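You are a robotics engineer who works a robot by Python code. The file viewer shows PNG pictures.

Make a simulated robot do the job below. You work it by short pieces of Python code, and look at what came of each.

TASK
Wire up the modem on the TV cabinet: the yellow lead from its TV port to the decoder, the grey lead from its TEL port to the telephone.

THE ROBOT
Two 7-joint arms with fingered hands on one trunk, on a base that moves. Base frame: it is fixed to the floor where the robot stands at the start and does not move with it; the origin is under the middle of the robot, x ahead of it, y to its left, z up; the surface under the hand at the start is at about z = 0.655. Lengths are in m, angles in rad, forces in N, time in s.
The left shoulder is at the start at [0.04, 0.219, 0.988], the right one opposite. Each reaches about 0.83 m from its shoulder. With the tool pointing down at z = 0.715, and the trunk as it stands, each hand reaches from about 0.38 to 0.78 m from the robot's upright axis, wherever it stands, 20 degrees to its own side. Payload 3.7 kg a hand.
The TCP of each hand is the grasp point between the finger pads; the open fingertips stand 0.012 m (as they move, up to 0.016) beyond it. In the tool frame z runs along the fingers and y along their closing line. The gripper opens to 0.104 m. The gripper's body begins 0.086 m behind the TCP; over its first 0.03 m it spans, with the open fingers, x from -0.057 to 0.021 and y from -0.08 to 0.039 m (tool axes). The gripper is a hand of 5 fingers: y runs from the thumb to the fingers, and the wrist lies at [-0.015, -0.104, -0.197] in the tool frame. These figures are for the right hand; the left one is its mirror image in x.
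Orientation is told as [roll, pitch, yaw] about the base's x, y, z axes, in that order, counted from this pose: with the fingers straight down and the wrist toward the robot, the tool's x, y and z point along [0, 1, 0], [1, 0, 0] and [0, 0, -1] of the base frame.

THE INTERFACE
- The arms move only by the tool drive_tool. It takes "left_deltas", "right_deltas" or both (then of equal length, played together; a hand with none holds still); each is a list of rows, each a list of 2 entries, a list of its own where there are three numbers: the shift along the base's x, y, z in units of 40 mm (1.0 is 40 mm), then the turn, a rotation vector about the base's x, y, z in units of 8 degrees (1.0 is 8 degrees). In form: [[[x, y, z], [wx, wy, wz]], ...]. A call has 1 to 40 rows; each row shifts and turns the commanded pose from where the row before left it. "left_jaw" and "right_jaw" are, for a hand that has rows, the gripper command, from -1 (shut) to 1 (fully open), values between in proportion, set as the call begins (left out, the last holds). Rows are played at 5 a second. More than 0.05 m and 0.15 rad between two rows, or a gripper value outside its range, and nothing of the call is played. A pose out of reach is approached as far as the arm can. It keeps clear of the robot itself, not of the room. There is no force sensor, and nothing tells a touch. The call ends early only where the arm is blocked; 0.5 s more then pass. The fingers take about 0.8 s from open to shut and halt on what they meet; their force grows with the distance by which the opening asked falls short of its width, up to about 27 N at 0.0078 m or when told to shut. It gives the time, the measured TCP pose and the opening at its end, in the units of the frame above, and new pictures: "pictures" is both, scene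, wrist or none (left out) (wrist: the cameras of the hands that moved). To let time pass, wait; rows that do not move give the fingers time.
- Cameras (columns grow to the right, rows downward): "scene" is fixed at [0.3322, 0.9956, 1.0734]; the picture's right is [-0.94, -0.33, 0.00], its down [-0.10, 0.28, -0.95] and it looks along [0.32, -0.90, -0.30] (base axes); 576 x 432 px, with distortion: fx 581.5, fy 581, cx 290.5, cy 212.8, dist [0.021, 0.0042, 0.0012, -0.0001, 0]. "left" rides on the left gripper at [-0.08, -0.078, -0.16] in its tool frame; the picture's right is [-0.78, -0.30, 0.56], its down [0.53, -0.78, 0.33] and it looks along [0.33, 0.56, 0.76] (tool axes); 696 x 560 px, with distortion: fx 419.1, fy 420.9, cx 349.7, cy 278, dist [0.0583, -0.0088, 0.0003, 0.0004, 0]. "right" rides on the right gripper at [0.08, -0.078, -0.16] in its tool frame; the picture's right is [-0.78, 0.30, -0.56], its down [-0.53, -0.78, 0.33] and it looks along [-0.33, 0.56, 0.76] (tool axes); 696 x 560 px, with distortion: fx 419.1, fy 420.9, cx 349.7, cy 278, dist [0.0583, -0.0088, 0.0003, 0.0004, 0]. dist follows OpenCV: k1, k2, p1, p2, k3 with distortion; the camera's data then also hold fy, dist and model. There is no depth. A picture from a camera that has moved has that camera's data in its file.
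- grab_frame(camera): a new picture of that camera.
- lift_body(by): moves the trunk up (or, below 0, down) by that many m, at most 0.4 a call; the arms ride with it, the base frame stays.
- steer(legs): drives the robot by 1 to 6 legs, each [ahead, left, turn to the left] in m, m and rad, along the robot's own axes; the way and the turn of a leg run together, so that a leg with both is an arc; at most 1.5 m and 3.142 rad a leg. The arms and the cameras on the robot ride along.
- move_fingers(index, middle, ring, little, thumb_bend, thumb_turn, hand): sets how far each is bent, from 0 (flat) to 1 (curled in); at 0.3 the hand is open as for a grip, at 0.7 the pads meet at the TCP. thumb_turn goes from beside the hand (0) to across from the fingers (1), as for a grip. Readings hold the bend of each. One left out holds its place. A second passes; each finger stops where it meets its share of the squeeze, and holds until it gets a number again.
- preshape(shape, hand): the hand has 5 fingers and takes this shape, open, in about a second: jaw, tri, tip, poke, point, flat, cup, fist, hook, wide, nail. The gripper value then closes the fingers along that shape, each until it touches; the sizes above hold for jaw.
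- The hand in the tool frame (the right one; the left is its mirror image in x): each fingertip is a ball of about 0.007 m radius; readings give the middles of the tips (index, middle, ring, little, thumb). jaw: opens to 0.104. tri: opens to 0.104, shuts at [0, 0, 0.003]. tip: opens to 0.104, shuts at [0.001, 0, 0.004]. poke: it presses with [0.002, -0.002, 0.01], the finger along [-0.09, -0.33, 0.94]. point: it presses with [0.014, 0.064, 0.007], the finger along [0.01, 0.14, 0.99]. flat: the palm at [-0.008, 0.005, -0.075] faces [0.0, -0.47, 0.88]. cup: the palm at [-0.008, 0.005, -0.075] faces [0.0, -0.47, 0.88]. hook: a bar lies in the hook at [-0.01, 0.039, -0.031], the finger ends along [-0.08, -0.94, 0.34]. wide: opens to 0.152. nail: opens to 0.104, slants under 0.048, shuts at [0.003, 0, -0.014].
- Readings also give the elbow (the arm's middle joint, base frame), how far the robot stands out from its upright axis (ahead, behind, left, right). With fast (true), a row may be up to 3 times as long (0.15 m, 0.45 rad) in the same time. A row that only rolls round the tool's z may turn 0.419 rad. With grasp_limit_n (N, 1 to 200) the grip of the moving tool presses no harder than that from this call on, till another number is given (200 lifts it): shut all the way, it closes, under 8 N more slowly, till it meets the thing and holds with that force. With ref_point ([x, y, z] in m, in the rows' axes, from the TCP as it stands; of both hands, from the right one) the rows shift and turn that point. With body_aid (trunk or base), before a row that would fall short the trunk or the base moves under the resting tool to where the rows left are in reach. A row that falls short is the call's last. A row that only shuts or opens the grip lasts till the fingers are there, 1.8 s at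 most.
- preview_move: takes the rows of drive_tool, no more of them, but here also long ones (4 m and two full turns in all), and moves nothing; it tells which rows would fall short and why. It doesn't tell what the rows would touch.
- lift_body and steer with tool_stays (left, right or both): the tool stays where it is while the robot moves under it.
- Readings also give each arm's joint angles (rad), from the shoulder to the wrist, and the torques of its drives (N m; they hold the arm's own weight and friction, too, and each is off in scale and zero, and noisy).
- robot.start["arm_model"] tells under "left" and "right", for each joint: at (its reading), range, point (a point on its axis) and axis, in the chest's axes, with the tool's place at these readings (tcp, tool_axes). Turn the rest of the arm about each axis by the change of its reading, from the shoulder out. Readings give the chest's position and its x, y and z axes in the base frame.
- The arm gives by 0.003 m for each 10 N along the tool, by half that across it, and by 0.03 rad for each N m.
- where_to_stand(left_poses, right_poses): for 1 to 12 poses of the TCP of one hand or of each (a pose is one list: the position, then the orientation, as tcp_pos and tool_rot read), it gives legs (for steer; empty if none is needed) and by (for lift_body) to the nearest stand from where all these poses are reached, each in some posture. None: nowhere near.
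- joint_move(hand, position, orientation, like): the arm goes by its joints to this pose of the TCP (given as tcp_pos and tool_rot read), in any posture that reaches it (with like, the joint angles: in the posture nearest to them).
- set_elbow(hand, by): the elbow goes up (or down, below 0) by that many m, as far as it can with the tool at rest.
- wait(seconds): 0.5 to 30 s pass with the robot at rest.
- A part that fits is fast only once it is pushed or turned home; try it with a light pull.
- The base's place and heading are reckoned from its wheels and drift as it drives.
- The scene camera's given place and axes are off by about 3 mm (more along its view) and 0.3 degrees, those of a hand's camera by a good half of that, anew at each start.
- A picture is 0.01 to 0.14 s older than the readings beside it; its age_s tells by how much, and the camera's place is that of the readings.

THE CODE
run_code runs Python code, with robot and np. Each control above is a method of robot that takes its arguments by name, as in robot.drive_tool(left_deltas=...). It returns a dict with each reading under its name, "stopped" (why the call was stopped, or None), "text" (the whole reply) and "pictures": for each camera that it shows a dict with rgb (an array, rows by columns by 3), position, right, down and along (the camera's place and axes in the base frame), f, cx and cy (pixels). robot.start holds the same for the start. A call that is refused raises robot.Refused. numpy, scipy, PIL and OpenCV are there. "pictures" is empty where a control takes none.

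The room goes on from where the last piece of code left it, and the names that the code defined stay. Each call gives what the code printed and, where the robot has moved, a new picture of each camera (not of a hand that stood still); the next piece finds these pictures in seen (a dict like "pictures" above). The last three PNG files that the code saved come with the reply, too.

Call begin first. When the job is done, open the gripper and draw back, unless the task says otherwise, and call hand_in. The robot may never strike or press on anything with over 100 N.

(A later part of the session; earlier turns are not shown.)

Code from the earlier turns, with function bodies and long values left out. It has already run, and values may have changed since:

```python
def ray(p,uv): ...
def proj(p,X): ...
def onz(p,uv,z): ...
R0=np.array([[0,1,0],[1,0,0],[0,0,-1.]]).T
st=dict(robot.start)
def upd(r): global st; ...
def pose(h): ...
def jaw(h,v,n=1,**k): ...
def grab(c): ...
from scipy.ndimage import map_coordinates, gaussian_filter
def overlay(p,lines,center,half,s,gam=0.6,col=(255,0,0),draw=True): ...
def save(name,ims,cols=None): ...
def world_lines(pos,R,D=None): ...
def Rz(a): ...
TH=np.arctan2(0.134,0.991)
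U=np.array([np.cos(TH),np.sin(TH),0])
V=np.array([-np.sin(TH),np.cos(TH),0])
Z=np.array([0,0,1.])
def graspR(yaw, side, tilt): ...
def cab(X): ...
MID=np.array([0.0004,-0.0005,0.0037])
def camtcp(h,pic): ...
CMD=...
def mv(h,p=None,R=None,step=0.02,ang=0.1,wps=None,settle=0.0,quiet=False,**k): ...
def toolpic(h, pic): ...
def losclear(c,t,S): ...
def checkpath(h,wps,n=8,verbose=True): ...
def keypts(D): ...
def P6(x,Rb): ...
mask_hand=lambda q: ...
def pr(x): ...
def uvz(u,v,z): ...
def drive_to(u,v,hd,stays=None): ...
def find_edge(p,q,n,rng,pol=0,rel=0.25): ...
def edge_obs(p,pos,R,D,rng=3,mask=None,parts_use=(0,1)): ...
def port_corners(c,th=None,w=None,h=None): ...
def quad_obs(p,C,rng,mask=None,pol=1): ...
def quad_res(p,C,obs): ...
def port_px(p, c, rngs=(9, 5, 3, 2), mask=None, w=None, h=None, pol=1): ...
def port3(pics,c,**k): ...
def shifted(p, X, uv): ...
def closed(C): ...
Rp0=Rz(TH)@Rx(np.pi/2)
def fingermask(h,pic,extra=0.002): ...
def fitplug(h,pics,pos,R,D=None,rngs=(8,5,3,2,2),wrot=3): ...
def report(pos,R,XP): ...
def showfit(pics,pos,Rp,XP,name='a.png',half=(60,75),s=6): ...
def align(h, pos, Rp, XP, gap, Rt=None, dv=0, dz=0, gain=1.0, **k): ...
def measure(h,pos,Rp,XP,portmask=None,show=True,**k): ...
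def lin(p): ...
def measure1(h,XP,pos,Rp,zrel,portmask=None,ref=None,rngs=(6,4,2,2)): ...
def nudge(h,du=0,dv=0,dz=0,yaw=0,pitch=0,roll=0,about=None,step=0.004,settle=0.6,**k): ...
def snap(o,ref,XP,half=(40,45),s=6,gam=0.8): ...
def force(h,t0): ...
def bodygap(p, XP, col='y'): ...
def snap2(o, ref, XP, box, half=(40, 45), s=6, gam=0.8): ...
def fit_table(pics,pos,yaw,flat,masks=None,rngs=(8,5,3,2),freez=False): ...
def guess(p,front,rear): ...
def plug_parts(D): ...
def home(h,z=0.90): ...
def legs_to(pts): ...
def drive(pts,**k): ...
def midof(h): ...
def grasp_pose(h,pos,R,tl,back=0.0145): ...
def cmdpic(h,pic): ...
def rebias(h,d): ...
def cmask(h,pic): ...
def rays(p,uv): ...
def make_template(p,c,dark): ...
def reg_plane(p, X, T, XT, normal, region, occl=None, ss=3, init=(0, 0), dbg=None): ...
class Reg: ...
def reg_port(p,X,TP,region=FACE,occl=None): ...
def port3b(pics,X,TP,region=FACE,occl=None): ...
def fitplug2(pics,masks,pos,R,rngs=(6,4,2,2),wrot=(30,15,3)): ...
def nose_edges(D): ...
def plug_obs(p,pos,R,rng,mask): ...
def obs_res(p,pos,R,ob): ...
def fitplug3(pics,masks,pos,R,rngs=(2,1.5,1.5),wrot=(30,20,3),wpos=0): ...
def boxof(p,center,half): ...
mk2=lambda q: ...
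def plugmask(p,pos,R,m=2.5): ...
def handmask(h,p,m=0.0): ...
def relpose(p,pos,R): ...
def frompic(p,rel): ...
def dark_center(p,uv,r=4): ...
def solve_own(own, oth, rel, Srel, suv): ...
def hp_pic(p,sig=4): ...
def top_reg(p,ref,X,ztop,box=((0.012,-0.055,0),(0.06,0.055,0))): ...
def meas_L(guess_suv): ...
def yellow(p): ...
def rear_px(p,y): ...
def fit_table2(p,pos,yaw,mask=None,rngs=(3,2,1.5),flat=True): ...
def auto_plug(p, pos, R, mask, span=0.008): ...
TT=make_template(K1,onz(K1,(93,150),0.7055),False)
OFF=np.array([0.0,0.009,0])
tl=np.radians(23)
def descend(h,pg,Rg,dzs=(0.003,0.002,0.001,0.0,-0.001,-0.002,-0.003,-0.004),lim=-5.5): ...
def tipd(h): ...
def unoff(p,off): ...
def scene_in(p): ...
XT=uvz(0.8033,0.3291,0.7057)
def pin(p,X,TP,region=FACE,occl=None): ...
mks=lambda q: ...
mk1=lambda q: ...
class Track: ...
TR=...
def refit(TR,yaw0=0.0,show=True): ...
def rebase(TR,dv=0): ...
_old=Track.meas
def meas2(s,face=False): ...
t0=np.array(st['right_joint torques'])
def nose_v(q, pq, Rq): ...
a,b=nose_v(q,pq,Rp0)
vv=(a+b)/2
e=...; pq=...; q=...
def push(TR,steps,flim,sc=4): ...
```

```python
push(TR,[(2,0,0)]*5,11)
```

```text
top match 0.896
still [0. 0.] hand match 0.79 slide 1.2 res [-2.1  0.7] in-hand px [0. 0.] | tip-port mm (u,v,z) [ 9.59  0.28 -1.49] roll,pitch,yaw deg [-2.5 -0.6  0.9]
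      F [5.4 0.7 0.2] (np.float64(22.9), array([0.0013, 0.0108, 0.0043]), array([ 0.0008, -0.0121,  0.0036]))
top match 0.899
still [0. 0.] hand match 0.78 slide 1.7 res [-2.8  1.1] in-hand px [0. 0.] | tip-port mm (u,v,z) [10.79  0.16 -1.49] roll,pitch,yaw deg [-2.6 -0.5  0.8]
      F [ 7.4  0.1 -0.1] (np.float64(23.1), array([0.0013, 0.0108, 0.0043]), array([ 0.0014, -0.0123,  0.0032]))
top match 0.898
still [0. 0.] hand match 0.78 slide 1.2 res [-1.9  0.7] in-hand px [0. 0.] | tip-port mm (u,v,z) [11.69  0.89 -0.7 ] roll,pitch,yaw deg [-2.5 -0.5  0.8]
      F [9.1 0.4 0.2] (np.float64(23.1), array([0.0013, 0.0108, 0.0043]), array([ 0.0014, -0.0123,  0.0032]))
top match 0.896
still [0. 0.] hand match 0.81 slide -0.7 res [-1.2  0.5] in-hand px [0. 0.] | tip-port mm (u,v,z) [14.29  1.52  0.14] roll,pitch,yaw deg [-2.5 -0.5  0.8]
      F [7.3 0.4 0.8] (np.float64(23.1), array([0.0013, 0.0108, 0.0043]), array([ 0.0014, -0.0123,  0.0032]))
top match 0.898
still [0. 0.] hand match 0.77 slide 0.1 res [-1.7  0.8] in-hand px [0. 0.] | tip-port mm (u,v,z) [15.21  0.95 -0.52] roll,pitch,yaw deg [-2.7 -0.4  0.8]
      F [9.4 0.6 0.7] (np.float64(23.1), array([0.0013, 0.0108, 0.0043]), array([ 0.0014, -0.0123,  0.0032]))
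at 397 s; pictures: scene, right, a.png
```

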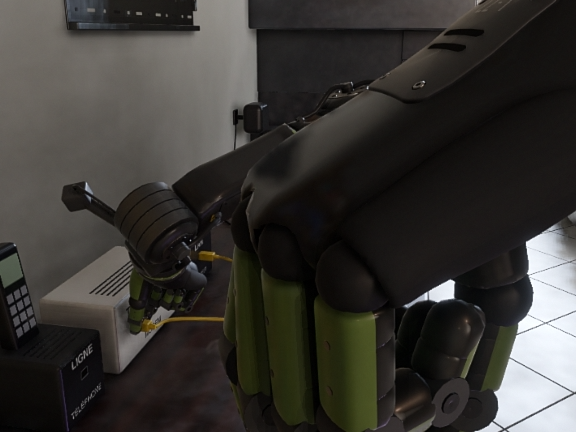

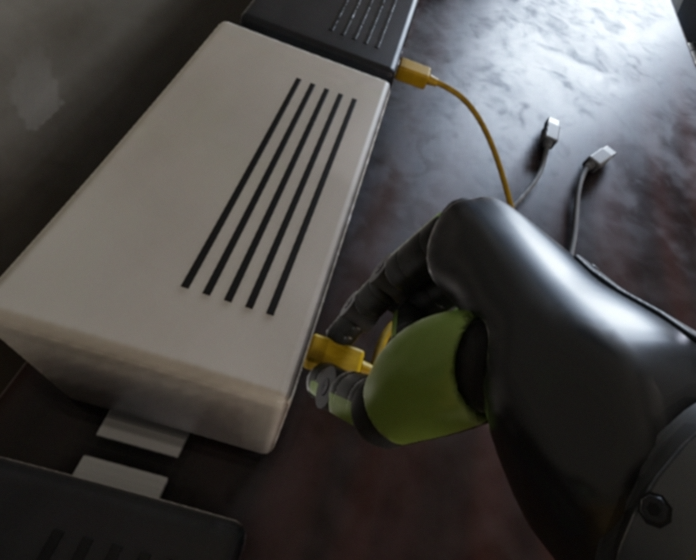

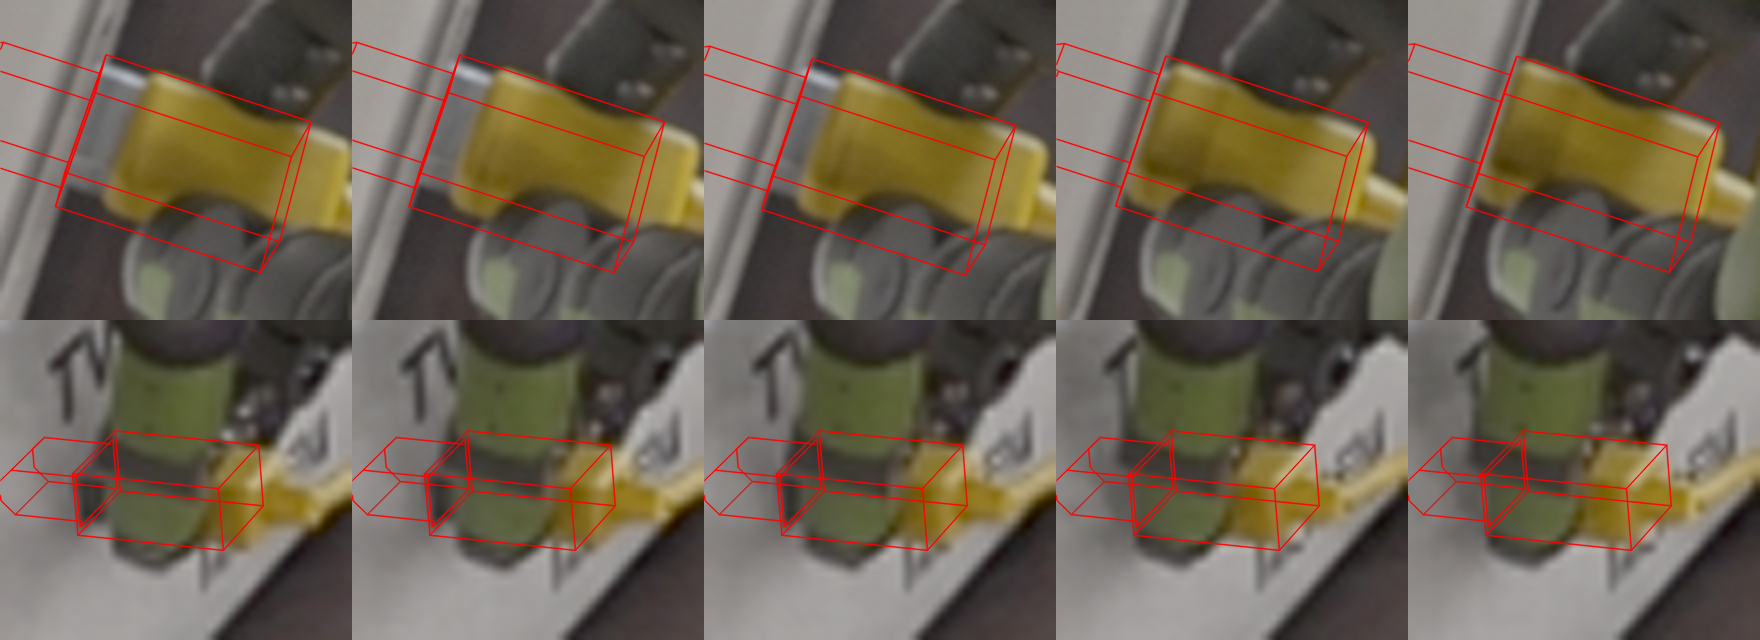

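```python
def finish(TR,extra=1.5):
    h=TR.h; ims=[]
    def shot(): 
        _old(TR,False,inhand=False); ims.append(np.vstack(TR.ims(4,(TR.X,Rp0))))
    nudge(h,extra,0,0,quiet=True); F=force(h,t0); print('   F',F); shot()
    for i in range(8):
        du=-3.5 if F[0]>5 else (-2 if F[0]>0 else -1)
        nudge(h,du,0,0,quiet=True); F=force(h,t0); print('   F',F)
        if F[0]<-2.3: break
    shot(); nudge(h,-F[0]/1.3,0,0,quiet=True); print('   F',force(h,t0))
    jaw(h,-0.45,n=3); upd(robot.wait(seconds=1)); shot(); save('a.png',ims)
finish(TR)
```

```text
F [10.9  0.3  0.5]
top match 0.895
still [0. 0.] hand match 0.75 slide 0.8 res [-2.9  1.4] in-hand px [0. 0.] | tip-port mm (u,v,z) [16.03  0.35 -1.51] roll,pitch,yaw deg [-2.6 -0.3  0.9]
   F [ 6.4  0.9 -0.4]
   F [1.4 0.3 0.9]
   F [-1.8  0.2  0.6]
   F [-2.4 -0.6 -0.2]
top match 0.899
still [0. 0.] hand match 0.86 slide -0.8 res [-0.3  0.1] in-hand px [0. 0.] | tip-port mm (u,v,z) [11.93  1.84  0.51] roll,pitch,yaw deg [-2.4 -0.8  1. ]
   F [-0.5  0.3  1.9]
top match 0.893
still [0. 0.] hand match 0.66 slide 1.4 res [-0.8  0.3] in-hand px [0. 0.] | tip-port mm (u,v,z) [13.23  0.23 -0.31] roll,pitch,yaw deg [-2.6 -0.8  0.9]
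at 407 s; pictures: scene, right, a.png
```

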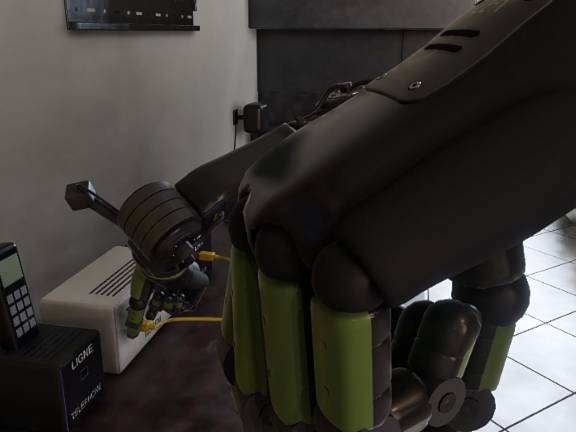

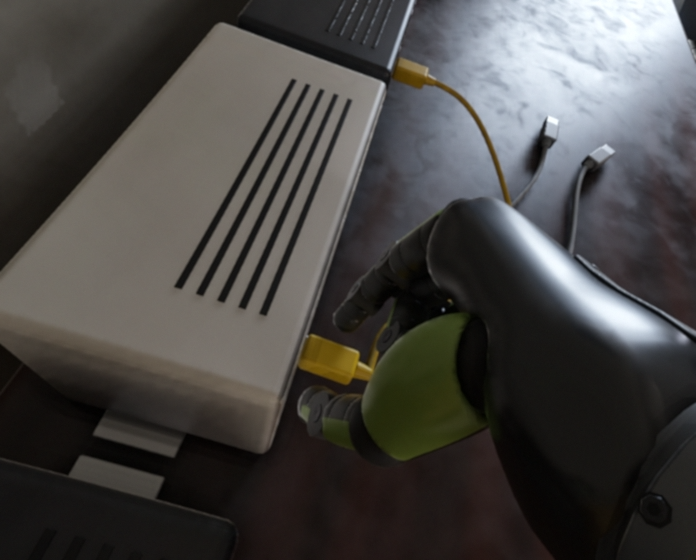

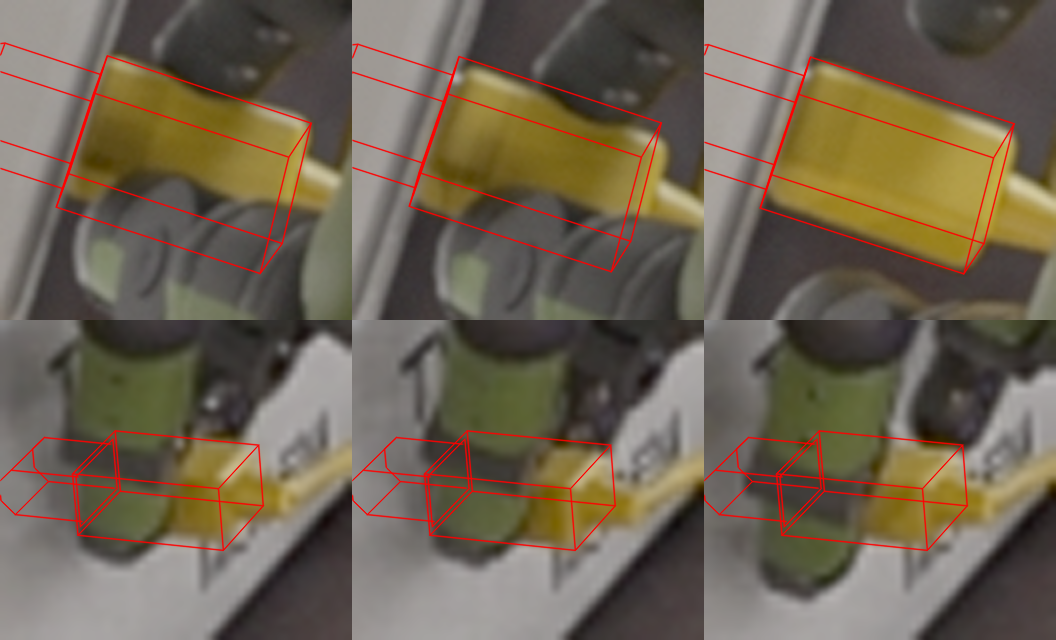

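```python
a=CMD['right'][0]
wps=[(a+uvz(-0.003,0,0.03),None),(a+uvz(-0.04,-0.01,0.08),graspR(TH+0.3,1,tl)),(uvz(0.62,0.10,0.82),graspR(TH+np.radians(70),1,0.1))]
ok,me,mo=checkpath('right',wps)
if ok:
    mv('right',wps=wps[:1],step=0.008,settle=0.5); W0=grab('right')
    mv('right',wps=wps[1:],step=0.02,settle=0.5)
p,R=home('left',1.0); ok,me,mo=checkpath('left',[(uvz(0.42,0.60,1.08),Rz(TH)@R0)])
if ok: mv('left',uvz(0.42,0.60,1.08),Rz(TH)@R0,step=0.03,settle=0.5)
```

```text
path env 0.004 other 0.317 ik 0.0000 [ 1.51  1.76 -1.61  2.22 -2.22  1.18 -1.79] every row is in reach
right at [0.7823 0.3304 0.7425] lag mm(u,v,z) [ 0.5  1.3 -1. ] rot [-0.1  0.1  0. ] q [ 1.35  0.45 -1.57  1.13 -2.32  1.84 -0.36] w 0.0264
right at [0.62   0.099  0.8195] lag mm(u,v,z) [-0.  -1.  -0.5] rot [-0.   0.1 -0.1] q [ 1.59  1.76 -1.66  2.23 -2.22  1.21 -1.81] w 0.0264
path env 0.256 other 0.311 ik 0.0000 [ 2.04  0.65 -1.17  2.08  1.66 -1.69  1.13] every row is in reach
left at [0.4196 0.6015 1.0779] lag mm(u,v,z) [-0.4  1.5 -2.1] rot [ 0.1 -0.1 -0.3] q [ 2.03  0.66 -1.17  2.1   1.65 -1.69  1.13] w 0.0304
at 417 s; pictures: scene, right, left
```

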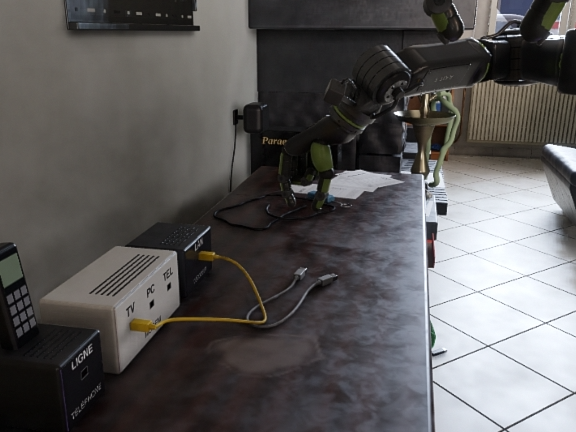

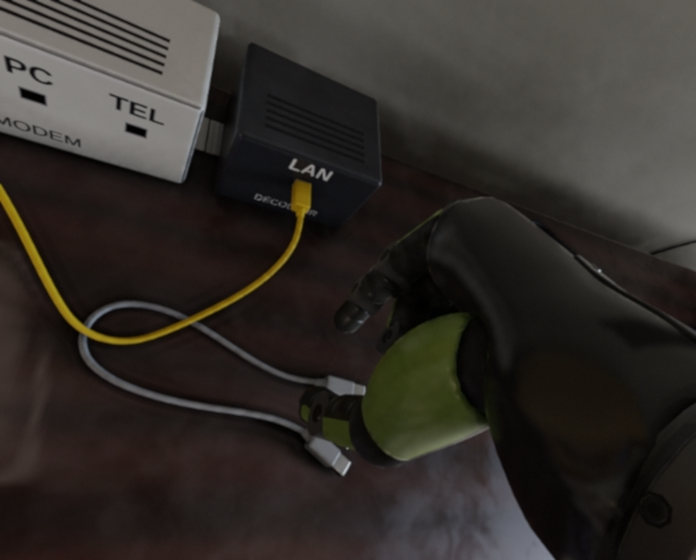

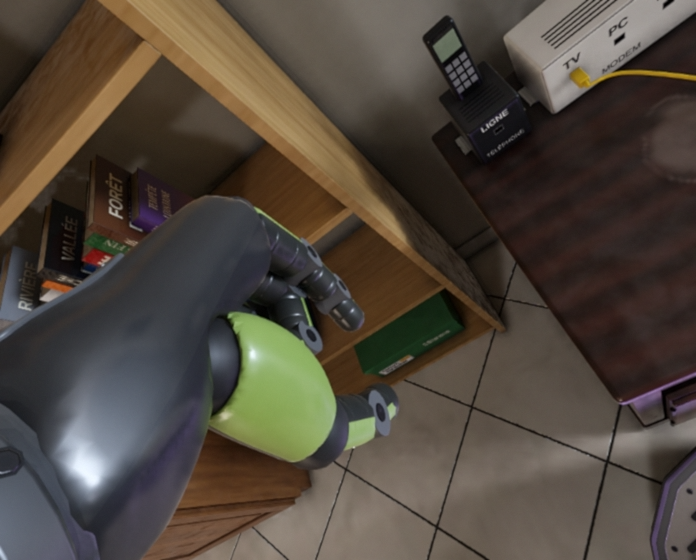

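```python
W1,W2=seen['right'],scene_in(seen['scene']); W2=pin(W2,uvz(0.8033,0.2691,0.7057),(TT[0],TT[1]-0.06*V))
def trace_yellow(p,box=None):
    im=lin(p); y=(im[...,0]-im[...,2])/(im.sum(2)+0.05); m=(y>0.25)&(im[...,1]>0.7*im[...,0])&(im[...,1]<0.95*im[...,0])&(im[...,0]>0.2); ys,xs=np.nonzero(m); return np.c_[xs,ys].astype(float)
from scipy.spatial import cKDTree
ys=trace_yellow(W2); ys=ys[(ys[:,0]<280)&(ys[:,1]>240)]; T2=cKDTree(ys)
for uv in[(301,225),(285,258),(250,288),(200,316),(150,337),(110,339),(75,320),(45,280),(20,228),(3,195)]:
    o,d=ray(W1,uv); zs=np.arange(0.655,0.73,0.001); X=o+np.outer((zs-o[2])/d[2],d); dist=T2.query(proj(W2,X))[0]; k=np.where(dist<1.0)[0]
    print(uv,[cab(X[i]).round(3) for i in ([k[0],k[-1]] if len(k) else [np.argmin(dist)])])
wps=[(uvz(0.58,-0.06,0.74),None)]
ok,me,mo=checkpath('right',wps)
if ok:
    mv('right',wps=wps,step=0.02,settle=0.6); W3=grab('right')
    save('a.png',overlay(W3,[],uvz(0.59,0.02,0.66),(90,80),7))
```

```text
match 0.988
(301, 225) [array([0.763, 0.078, 0.702]), array([0.76 , 0.08 , 0.707])]
(285, 258) [array([0.734, 0.087, 0.693]), array([0.731, 0.089, 0.698])]
(250, 288) [array([0.708, 0.11 , 0.678]), array([0.705, 0.111, 0.685])]
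(200, 316) [array([0.685, 0.141, 0.66 ]), array([0.682, 0.142, 0.668])]
(150, 337) [array([0.665, 0.172, 0.655])]
(110, 339) [array([0.661, 0.196, 0.655])]
(75, 320) [array([0.668, 0.218, 0.663]), array([0.66 , 0.215, 0.691])]
(45, 280) [array([0.688, 0.238, 0.674]), array([0.667, 0.229, 0.729])]
(20, 228) [array([0.717, 0.258, 0.682]), array([0.714, 0.256, 0.689])]
(3, 195) [array([0.735, 0.27 , 0.687]), array([0.731, 0.268, 0.693])]
path env 0.071 other 0.310 ik 0.0000 [ 1.47  2.05 -1.87  1.94 -2.15  0.65 -2.2 ] every row is in reach
right at [ 0.5773 -0.0599  0.7392] lag mm(u,v,z) [-2.7  0.1 -0.8] rot [-0.   0.1 -0.1] q [ 1.46  2.06 -1.86  1.95 -2.15  0.65 -2.19] w 0.0264
at 420 s; pictures: scene, right, a.png
```

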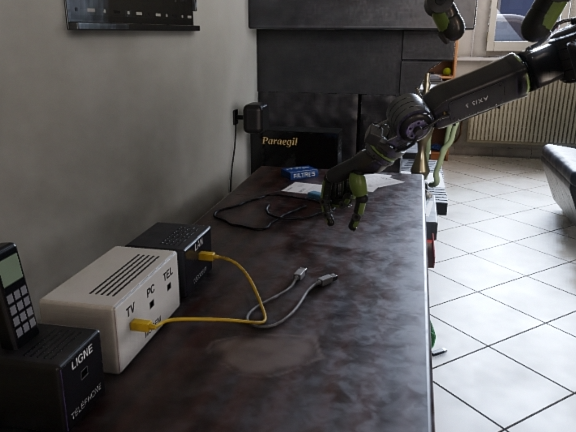

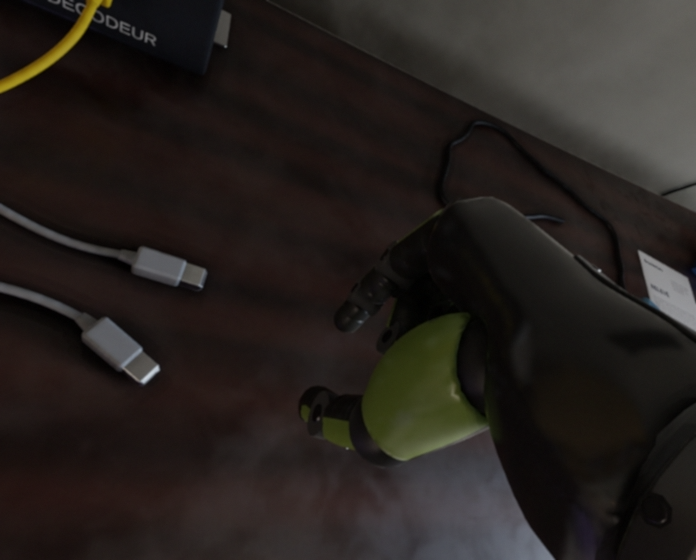

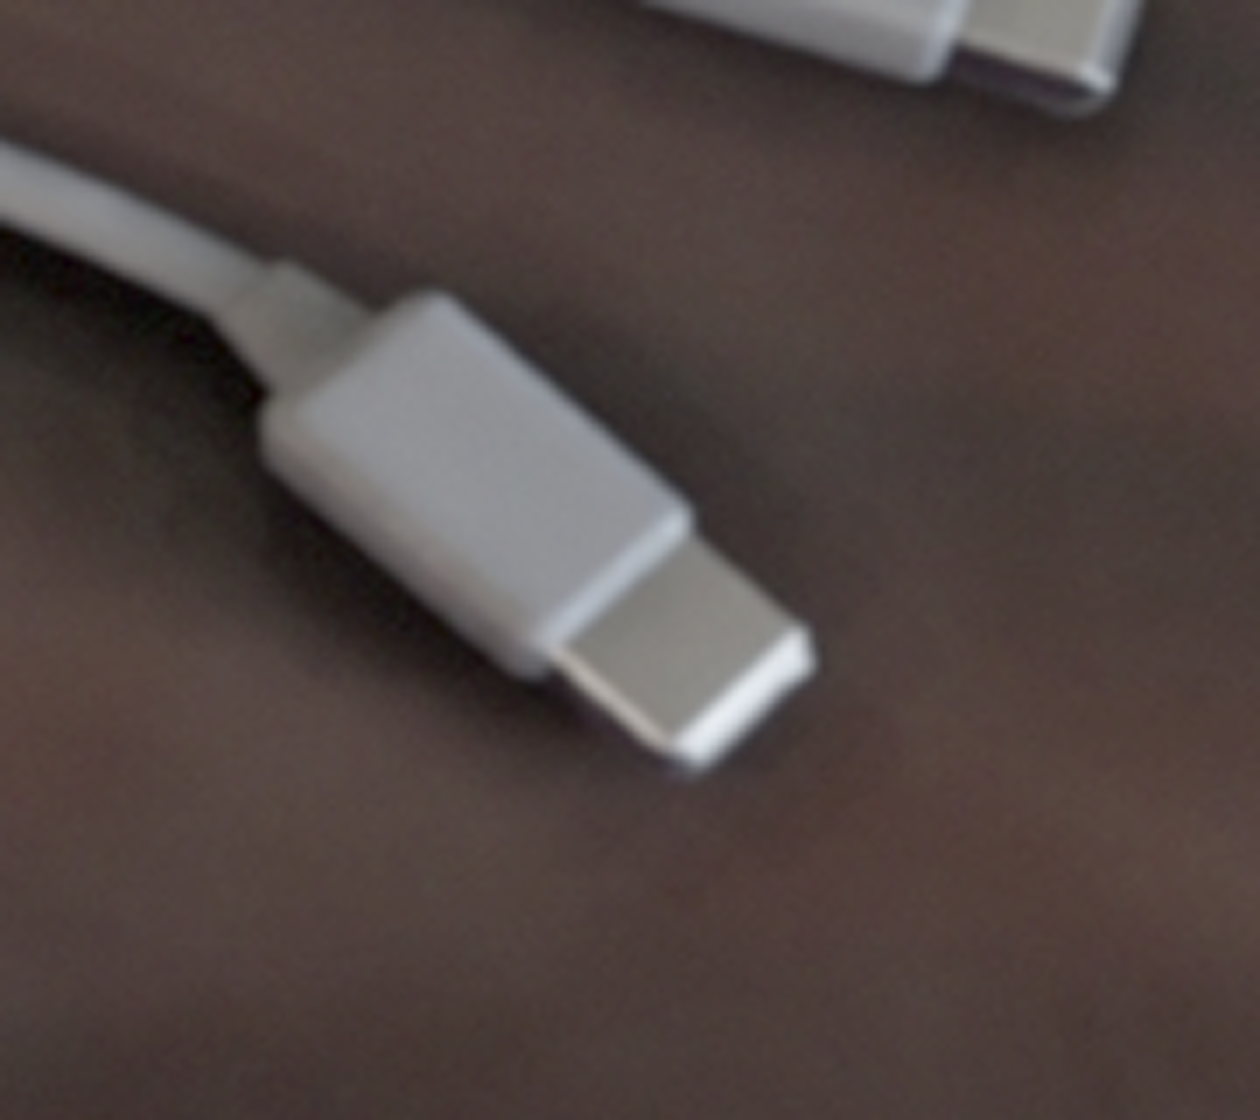

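```python
a,yw=guess(W3,(184,269),(138,256)); g1p,g1R=fit_table2(W3,a,yw); a,yw=guess(W3,(130,357),(96,327)); g2p,g2R=fit_table2(W3,a,yw)
save('a.png',[overlay(W3,world_lines(p_,R_),p_,(55,45),6) for p_,R_ in[(g1p,g1R),(g2p,g2R)]])
for h in('right','left'):
    a,A=CMD[h]; p,R=home(h,0.95); wps=[(np.array([a[0],a[1],max(a[2],0.88)]),None),(p,R)]
    ok,me,mo=checkpath(h,wps)
    if ok and me>0.03 and mo>0.03: mv(h,wps=wps,step=0.03)
    else: raise SystemExit
OFFW=uvz(*OFF)
r=drive([(0.06,0.38,-10),(0.06,0.06,None)])
```

```text
n 114 med 0.43 [0.6405 0.0059 0.661 ] heading -98.7
n 121 med 0.4 [0.5877 0.0213 0.661 ] heading -125.4
path env 0.089 other 0.190 ik 0.0000 [ 1.59  1.05 -1.19  2.07 -1.92  1.56 -2.18] every row is in reach
right at [0.633  0.3386 0.9501] lag mm(u,v,z) [-1.2 -1.3  0.1] rot [-0.2 -0.1 -0.3] q [ 1.52  1.05 -1.13  2.1  -1.95  1.58 -2.17] w 0.0264
path env 0.247 other 0.188 ik 0.0000 [ 1.71  1.07 -1.38  2.08  1.24 -1.46  1.  ] every row is in reach
left at [0.4713 0.7929 0.95  ] lag mm(u,v,z) [1.4 0.5 0. ] rot [-0.   0.2 -0.3] q [ 1.68  1.07 -1.35  2.07  1.23 -1.47  0.99] w 0.0304
base [0.0591 0.0621 0.    ] -10.221669693575274 [0.0521, 0.0701, 1.0488]
at 432 s; pictures: scene, right, left, a.png
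```

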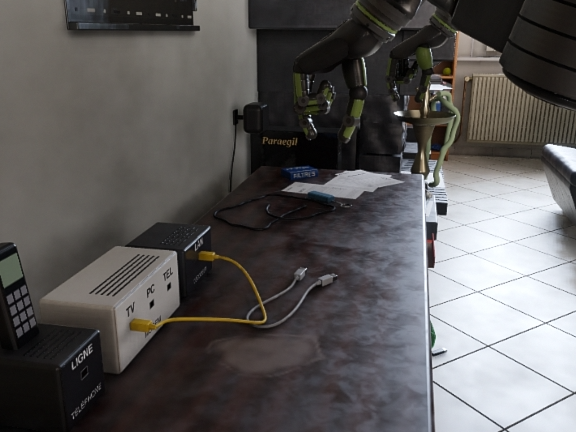

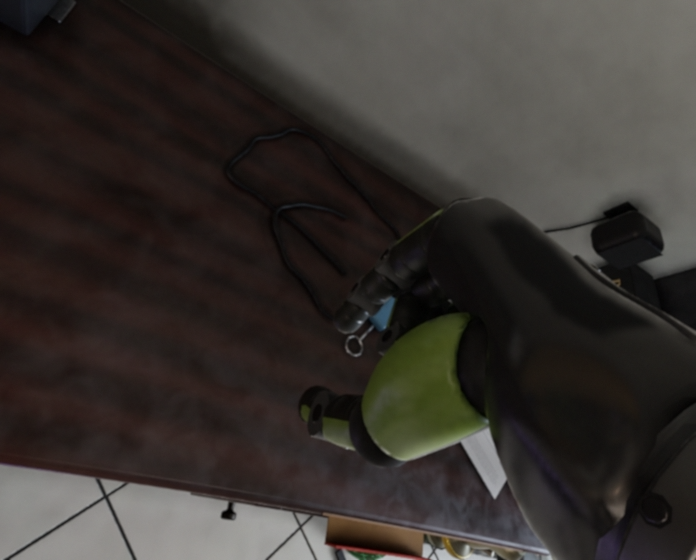

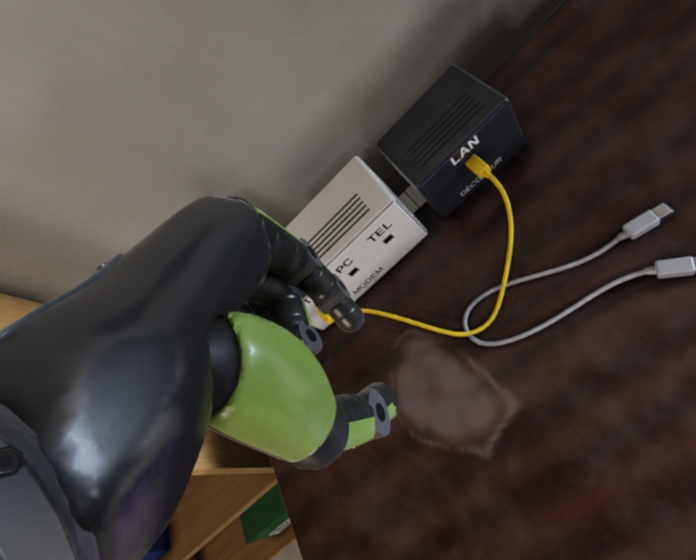

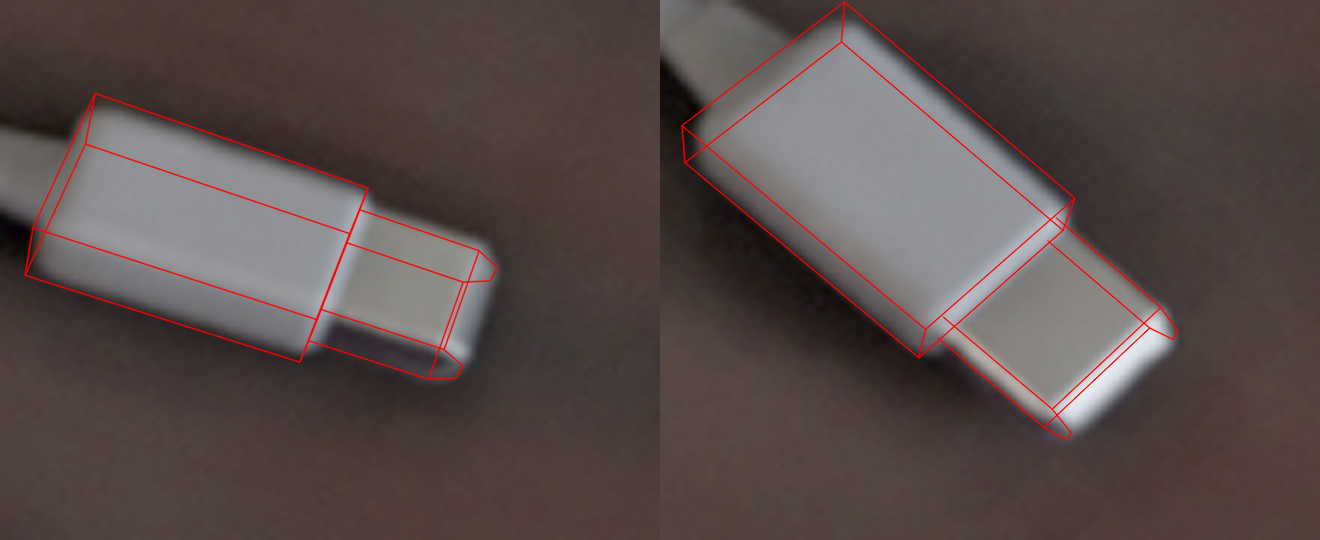

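```python
pic=seen['left']; a,yw=guess(pic,(654,214),(627,229)); print(cab(a),np.degrees(yw-TH),'TEL',cab(onz(pic,(388,239),0.7055)))
tl=np.radians(23); g1p=np.array([a[0],a[1],0.661])
def hover(h,gp,gR,tl,openv=-0.5):
    jaw(h,openv,n=2); pg,Rg=grasp_pose(h,gp,gR,tl); wps=[(pg+0.10*Z,Rg),(pg+0.025*Z,Rg)]
    ok,me,mo=checkpath(h,wps)
    if not ok or mo<0.03: raise SystemExit
    lags=[]
    mv(h,wps=wps[:1],step=0.025,settle=0.6); lags.append(pose(h)[0]-CMD[h][0])
    mv(h,wps=wps[1:],step=0.015,settle=0.6); lags.append(pose(h)[0]-CMD[h][0]); K1=grab(h); lags.append(camtcp(h,K1)[0]-CMD[h][0])
    rebias(h,cab(np.mean(lags,0))*1000); k1=cmdpic(h,K1)
    gp,gR=auto_plug(k1,gp,gR,cmask(h,k1))
    save('a.png',overlay(k1,world_lines(gp,gR),gp,(70,60),7)); return gp,gR,k1
g1p,g1R,k1=hover('left',g1p,g1R,tl)
```

```text
[0.6393 0.0014 0.6655] -100.21002764646126 TEL [0.8024 0.2054 0.7055]
path env 0.023 other 0.233 ik 0.0000 [ 1.11  0.54 -1.48  1.47  0.71 -0.76  1.35] every row is in reach
left at [0.6421 0.0147 0.7655] lag mm(u,v,z) [-0.2 -2.7 -1. ] rot [ 0.3 -0.   0.1] q [ 1.26  0.6  -1.44  1.62  0.85 -0.93  1.33] w 0.0249
left at [0.6424 0.0142 0.6905] lag mm(u,v,z) [ 0.2 -3.2 -1. ] rot [ 0.3 -0.   0.1] q [ 1.13  0.55 -1.48  1.51  0.72 -0.79  1.36] w 0.0249
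n 96 med 0.18 [0.6394 0.0018 0.661 ] heading -97.7
at 439 s; pictures: scene, left, a.png
```

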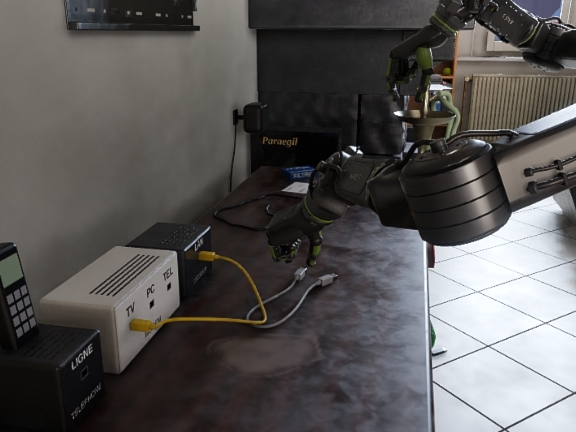

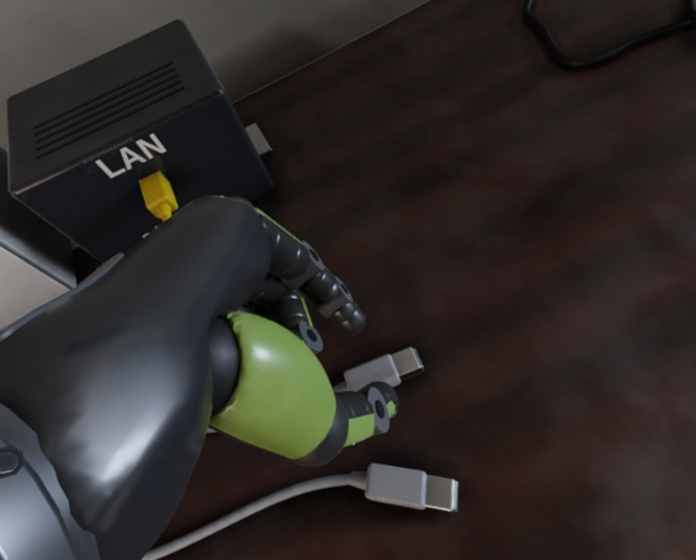

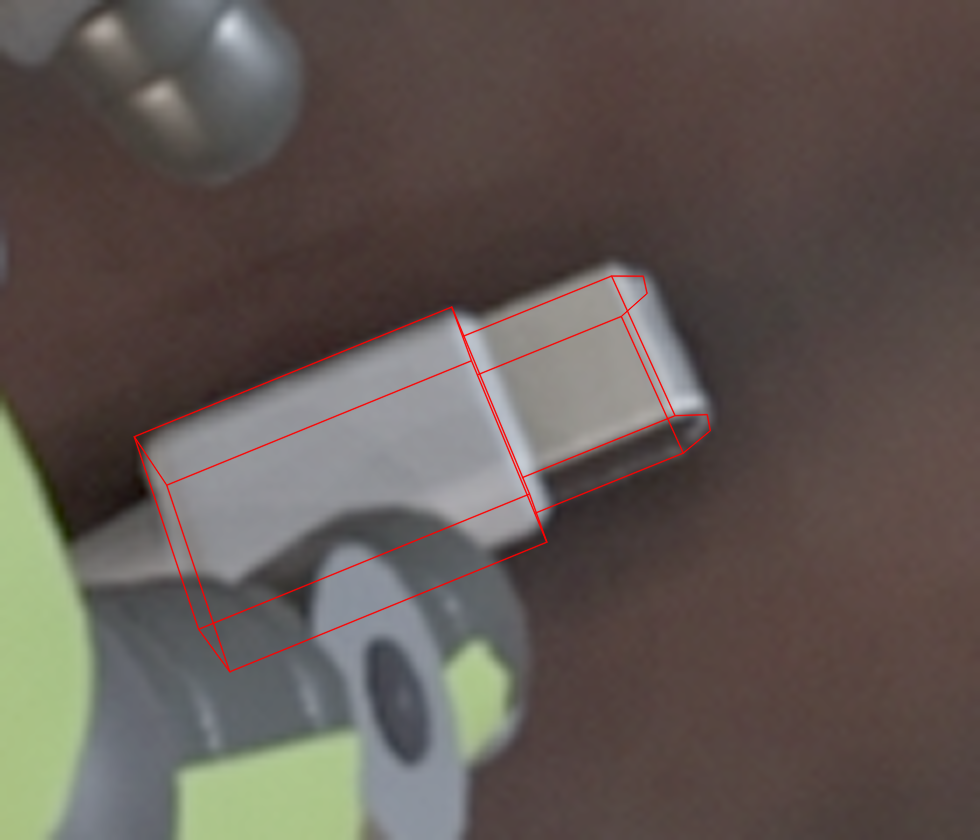

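```python
OFF=np.array([0.0,0.006,0]); OFFW=uvz(*OFF)
def pick(h,gp,gR,tl,N=13):
    pg,Rg=grasp_pose(h,gp,gR,tl,back=0.015); t0=descend(h,pg,Rg,lim=-4.5); K2=grab(h)
    jaw(h,-1,n=5,grasp_limit_n=N); print(tipd(h),force(h,t0)); K3=grab(h)
    mv(h,CMD[h][0]+0.012*Z,None,step=0.003,settle=0.5); print(tipd(h)); upd(robot.wait(seconds=2)); print(tipd(h)); K5=grab(h)
    save('a.png',[overlay(toolpic(h,d),[],MID+[0.004*(1 if h=='right' else -1),0,0],(55,50),5) for d in(K2,K3,K5)])
pick('left',g1p,g1R,tl)
```

```text
left at [0.643  0.0186 0.6735] lag mm(u,v,z) [ 0.8  0.2 -1. ] rot [-0.   0.  -0.1] q [ 1.1   0.55 -1.48  1.48  0.68 -0.77  1.38] w 0.0249
  dz 0.003 F [-0.2  0.1  0.1] z 0.6689 [0.6654 0.6664]
  dz 0.002 F [-0.4  0.3  0.3] z 0.6689 [0.6654 0.6664]
  dz 0.001 F [-0.1 -0.3 -1.3] z 0.667 [0.6635 0.6645]
  dz 0.0 F [-0.2 -0.4 -1.5] z 0.667 [0.6635 0.6645]
  dz -0.001 F [ 1.1 -1.3 -4.9] z 0.6667 [0.6632 0.6643]
(np.float64(24.0), array([-0.001 ,  0.009 ,  0.0043]), array([-0.0012, -0.0149,  0.0026])) [ 2.2 -1.5 -5.1]
left at [0.643  0.0193 0.6776] lag mm(u,v,z) [0.8 0.9 0.1] rot [-0.1  0.  -0.1] q [ 1.1   0.55 -1.47  1.49  0.68 -0.78  1.37] w 0.0073
(np.float64(24.5), array([-0.0011,  0.0093,  0.004 ]), array([ 0.    , -0.0152,  0.0034]))
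(np.float64(24.8), array([-0.0008,  0.0096,  0.0046]), array([-0.0011, -0.0151,  0.003 ]))
at 452 s; pictures: scene, left, a.png
```

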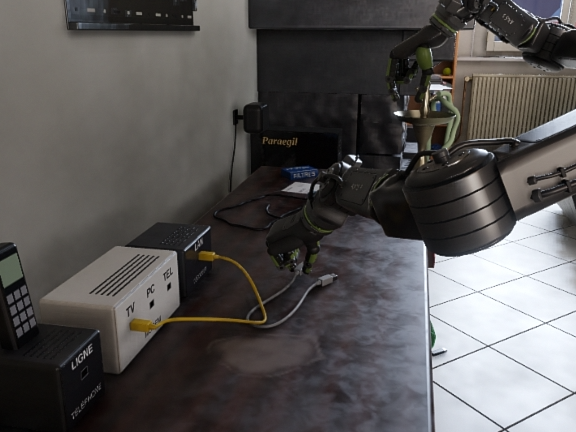

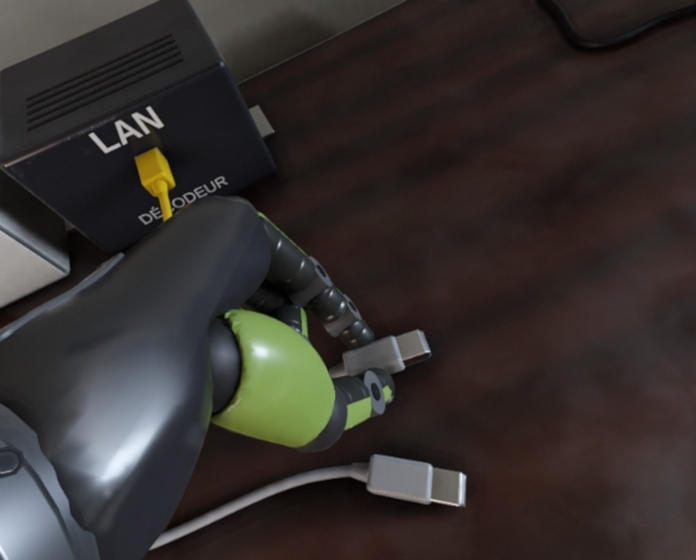

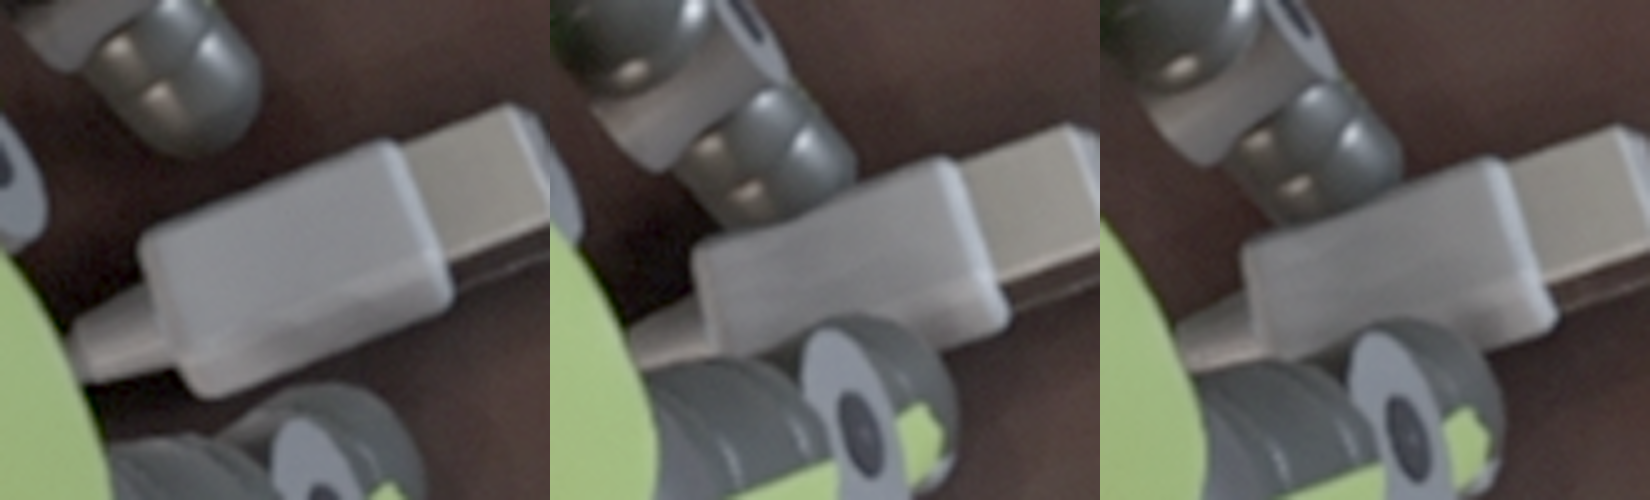

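```python
a,A=CMD['right']; wps=[(a+uvz(-0.04,-0.12,0.03),None)]
ok,me,mo=checkpath('right',wps)
if ok: mv('right',wps=wps,step=0.03)
wps=[(uvz(0.63,-0.04,0.69),None),(uvz(0.57,-0.13,0.70),None)]
ok,me,mo=checkpath('left',wps)
if ok and mo>0.04: mv('left',wps=wps,step=0.008,settle=1); print(tipd('left'))
```

```text
path env 0.284 other 0.286 ik 0.0000 [ 1.55  1.35 -1.06  1.97 -1.76  1.49 -2.55] every row is in reach
right at [ 0.4398 -0.3779  0.9783] lag mm(u,v,z) [ 0.1 -0.8 -0.9] rot [ 0.1 -0.   0. ] q [ 1.52  1.36 -1.04  1.97 -1.76  1.49 -2.55] w 0.0264
path env 0.010 other 0.239 ik 0.0000 [ 1.1   0.19 -1.47  1.46  0.5  -1.05  1.62] every row is in reach
left at [ 0.5705 -0.1276  0.6996] lag mm(u,v,z) [ 0.5  2.4 -0.4] rot [-0.1  0.  -0.1] q [ 1.09  0.2  -1.48  1.48  0.5  -1.05  1.62] w 0.0069
(np.float64(24.8), array([-0.0008,  0.0096,  0.0046]), array([-0.0011, -0.0151,  0.003 ]))
at 459 s; pictures: scene, right, left
```

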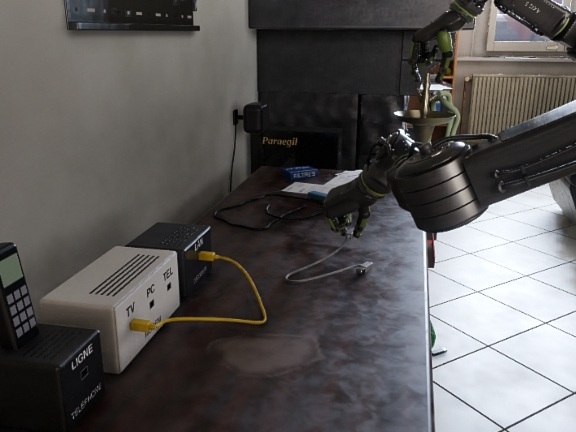

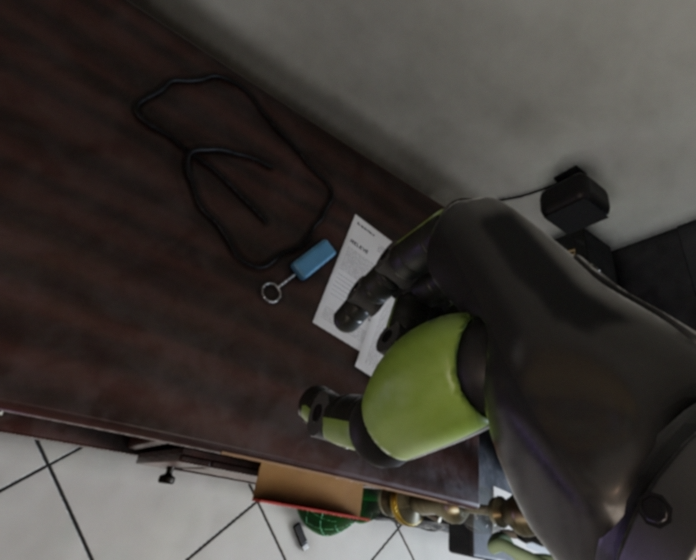

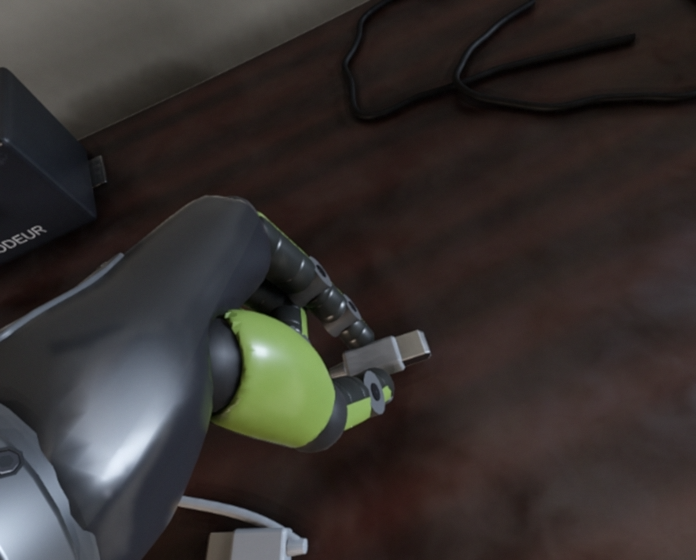

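```python
import inspect
S=grab('scene'); L=grab('left'); Rr=grab('right')
from PIL import Image
Image.fromarray(S['rgb']).resize((1152,864),Image.LANCZOS).save('s.png'); Image.fromarray(L['rgb']).save('l.png'); Image.fromarray(Rr['rgb']).save('r.png')
```

```text
at 459 s; pictures: s.png, l.png, r.png
```

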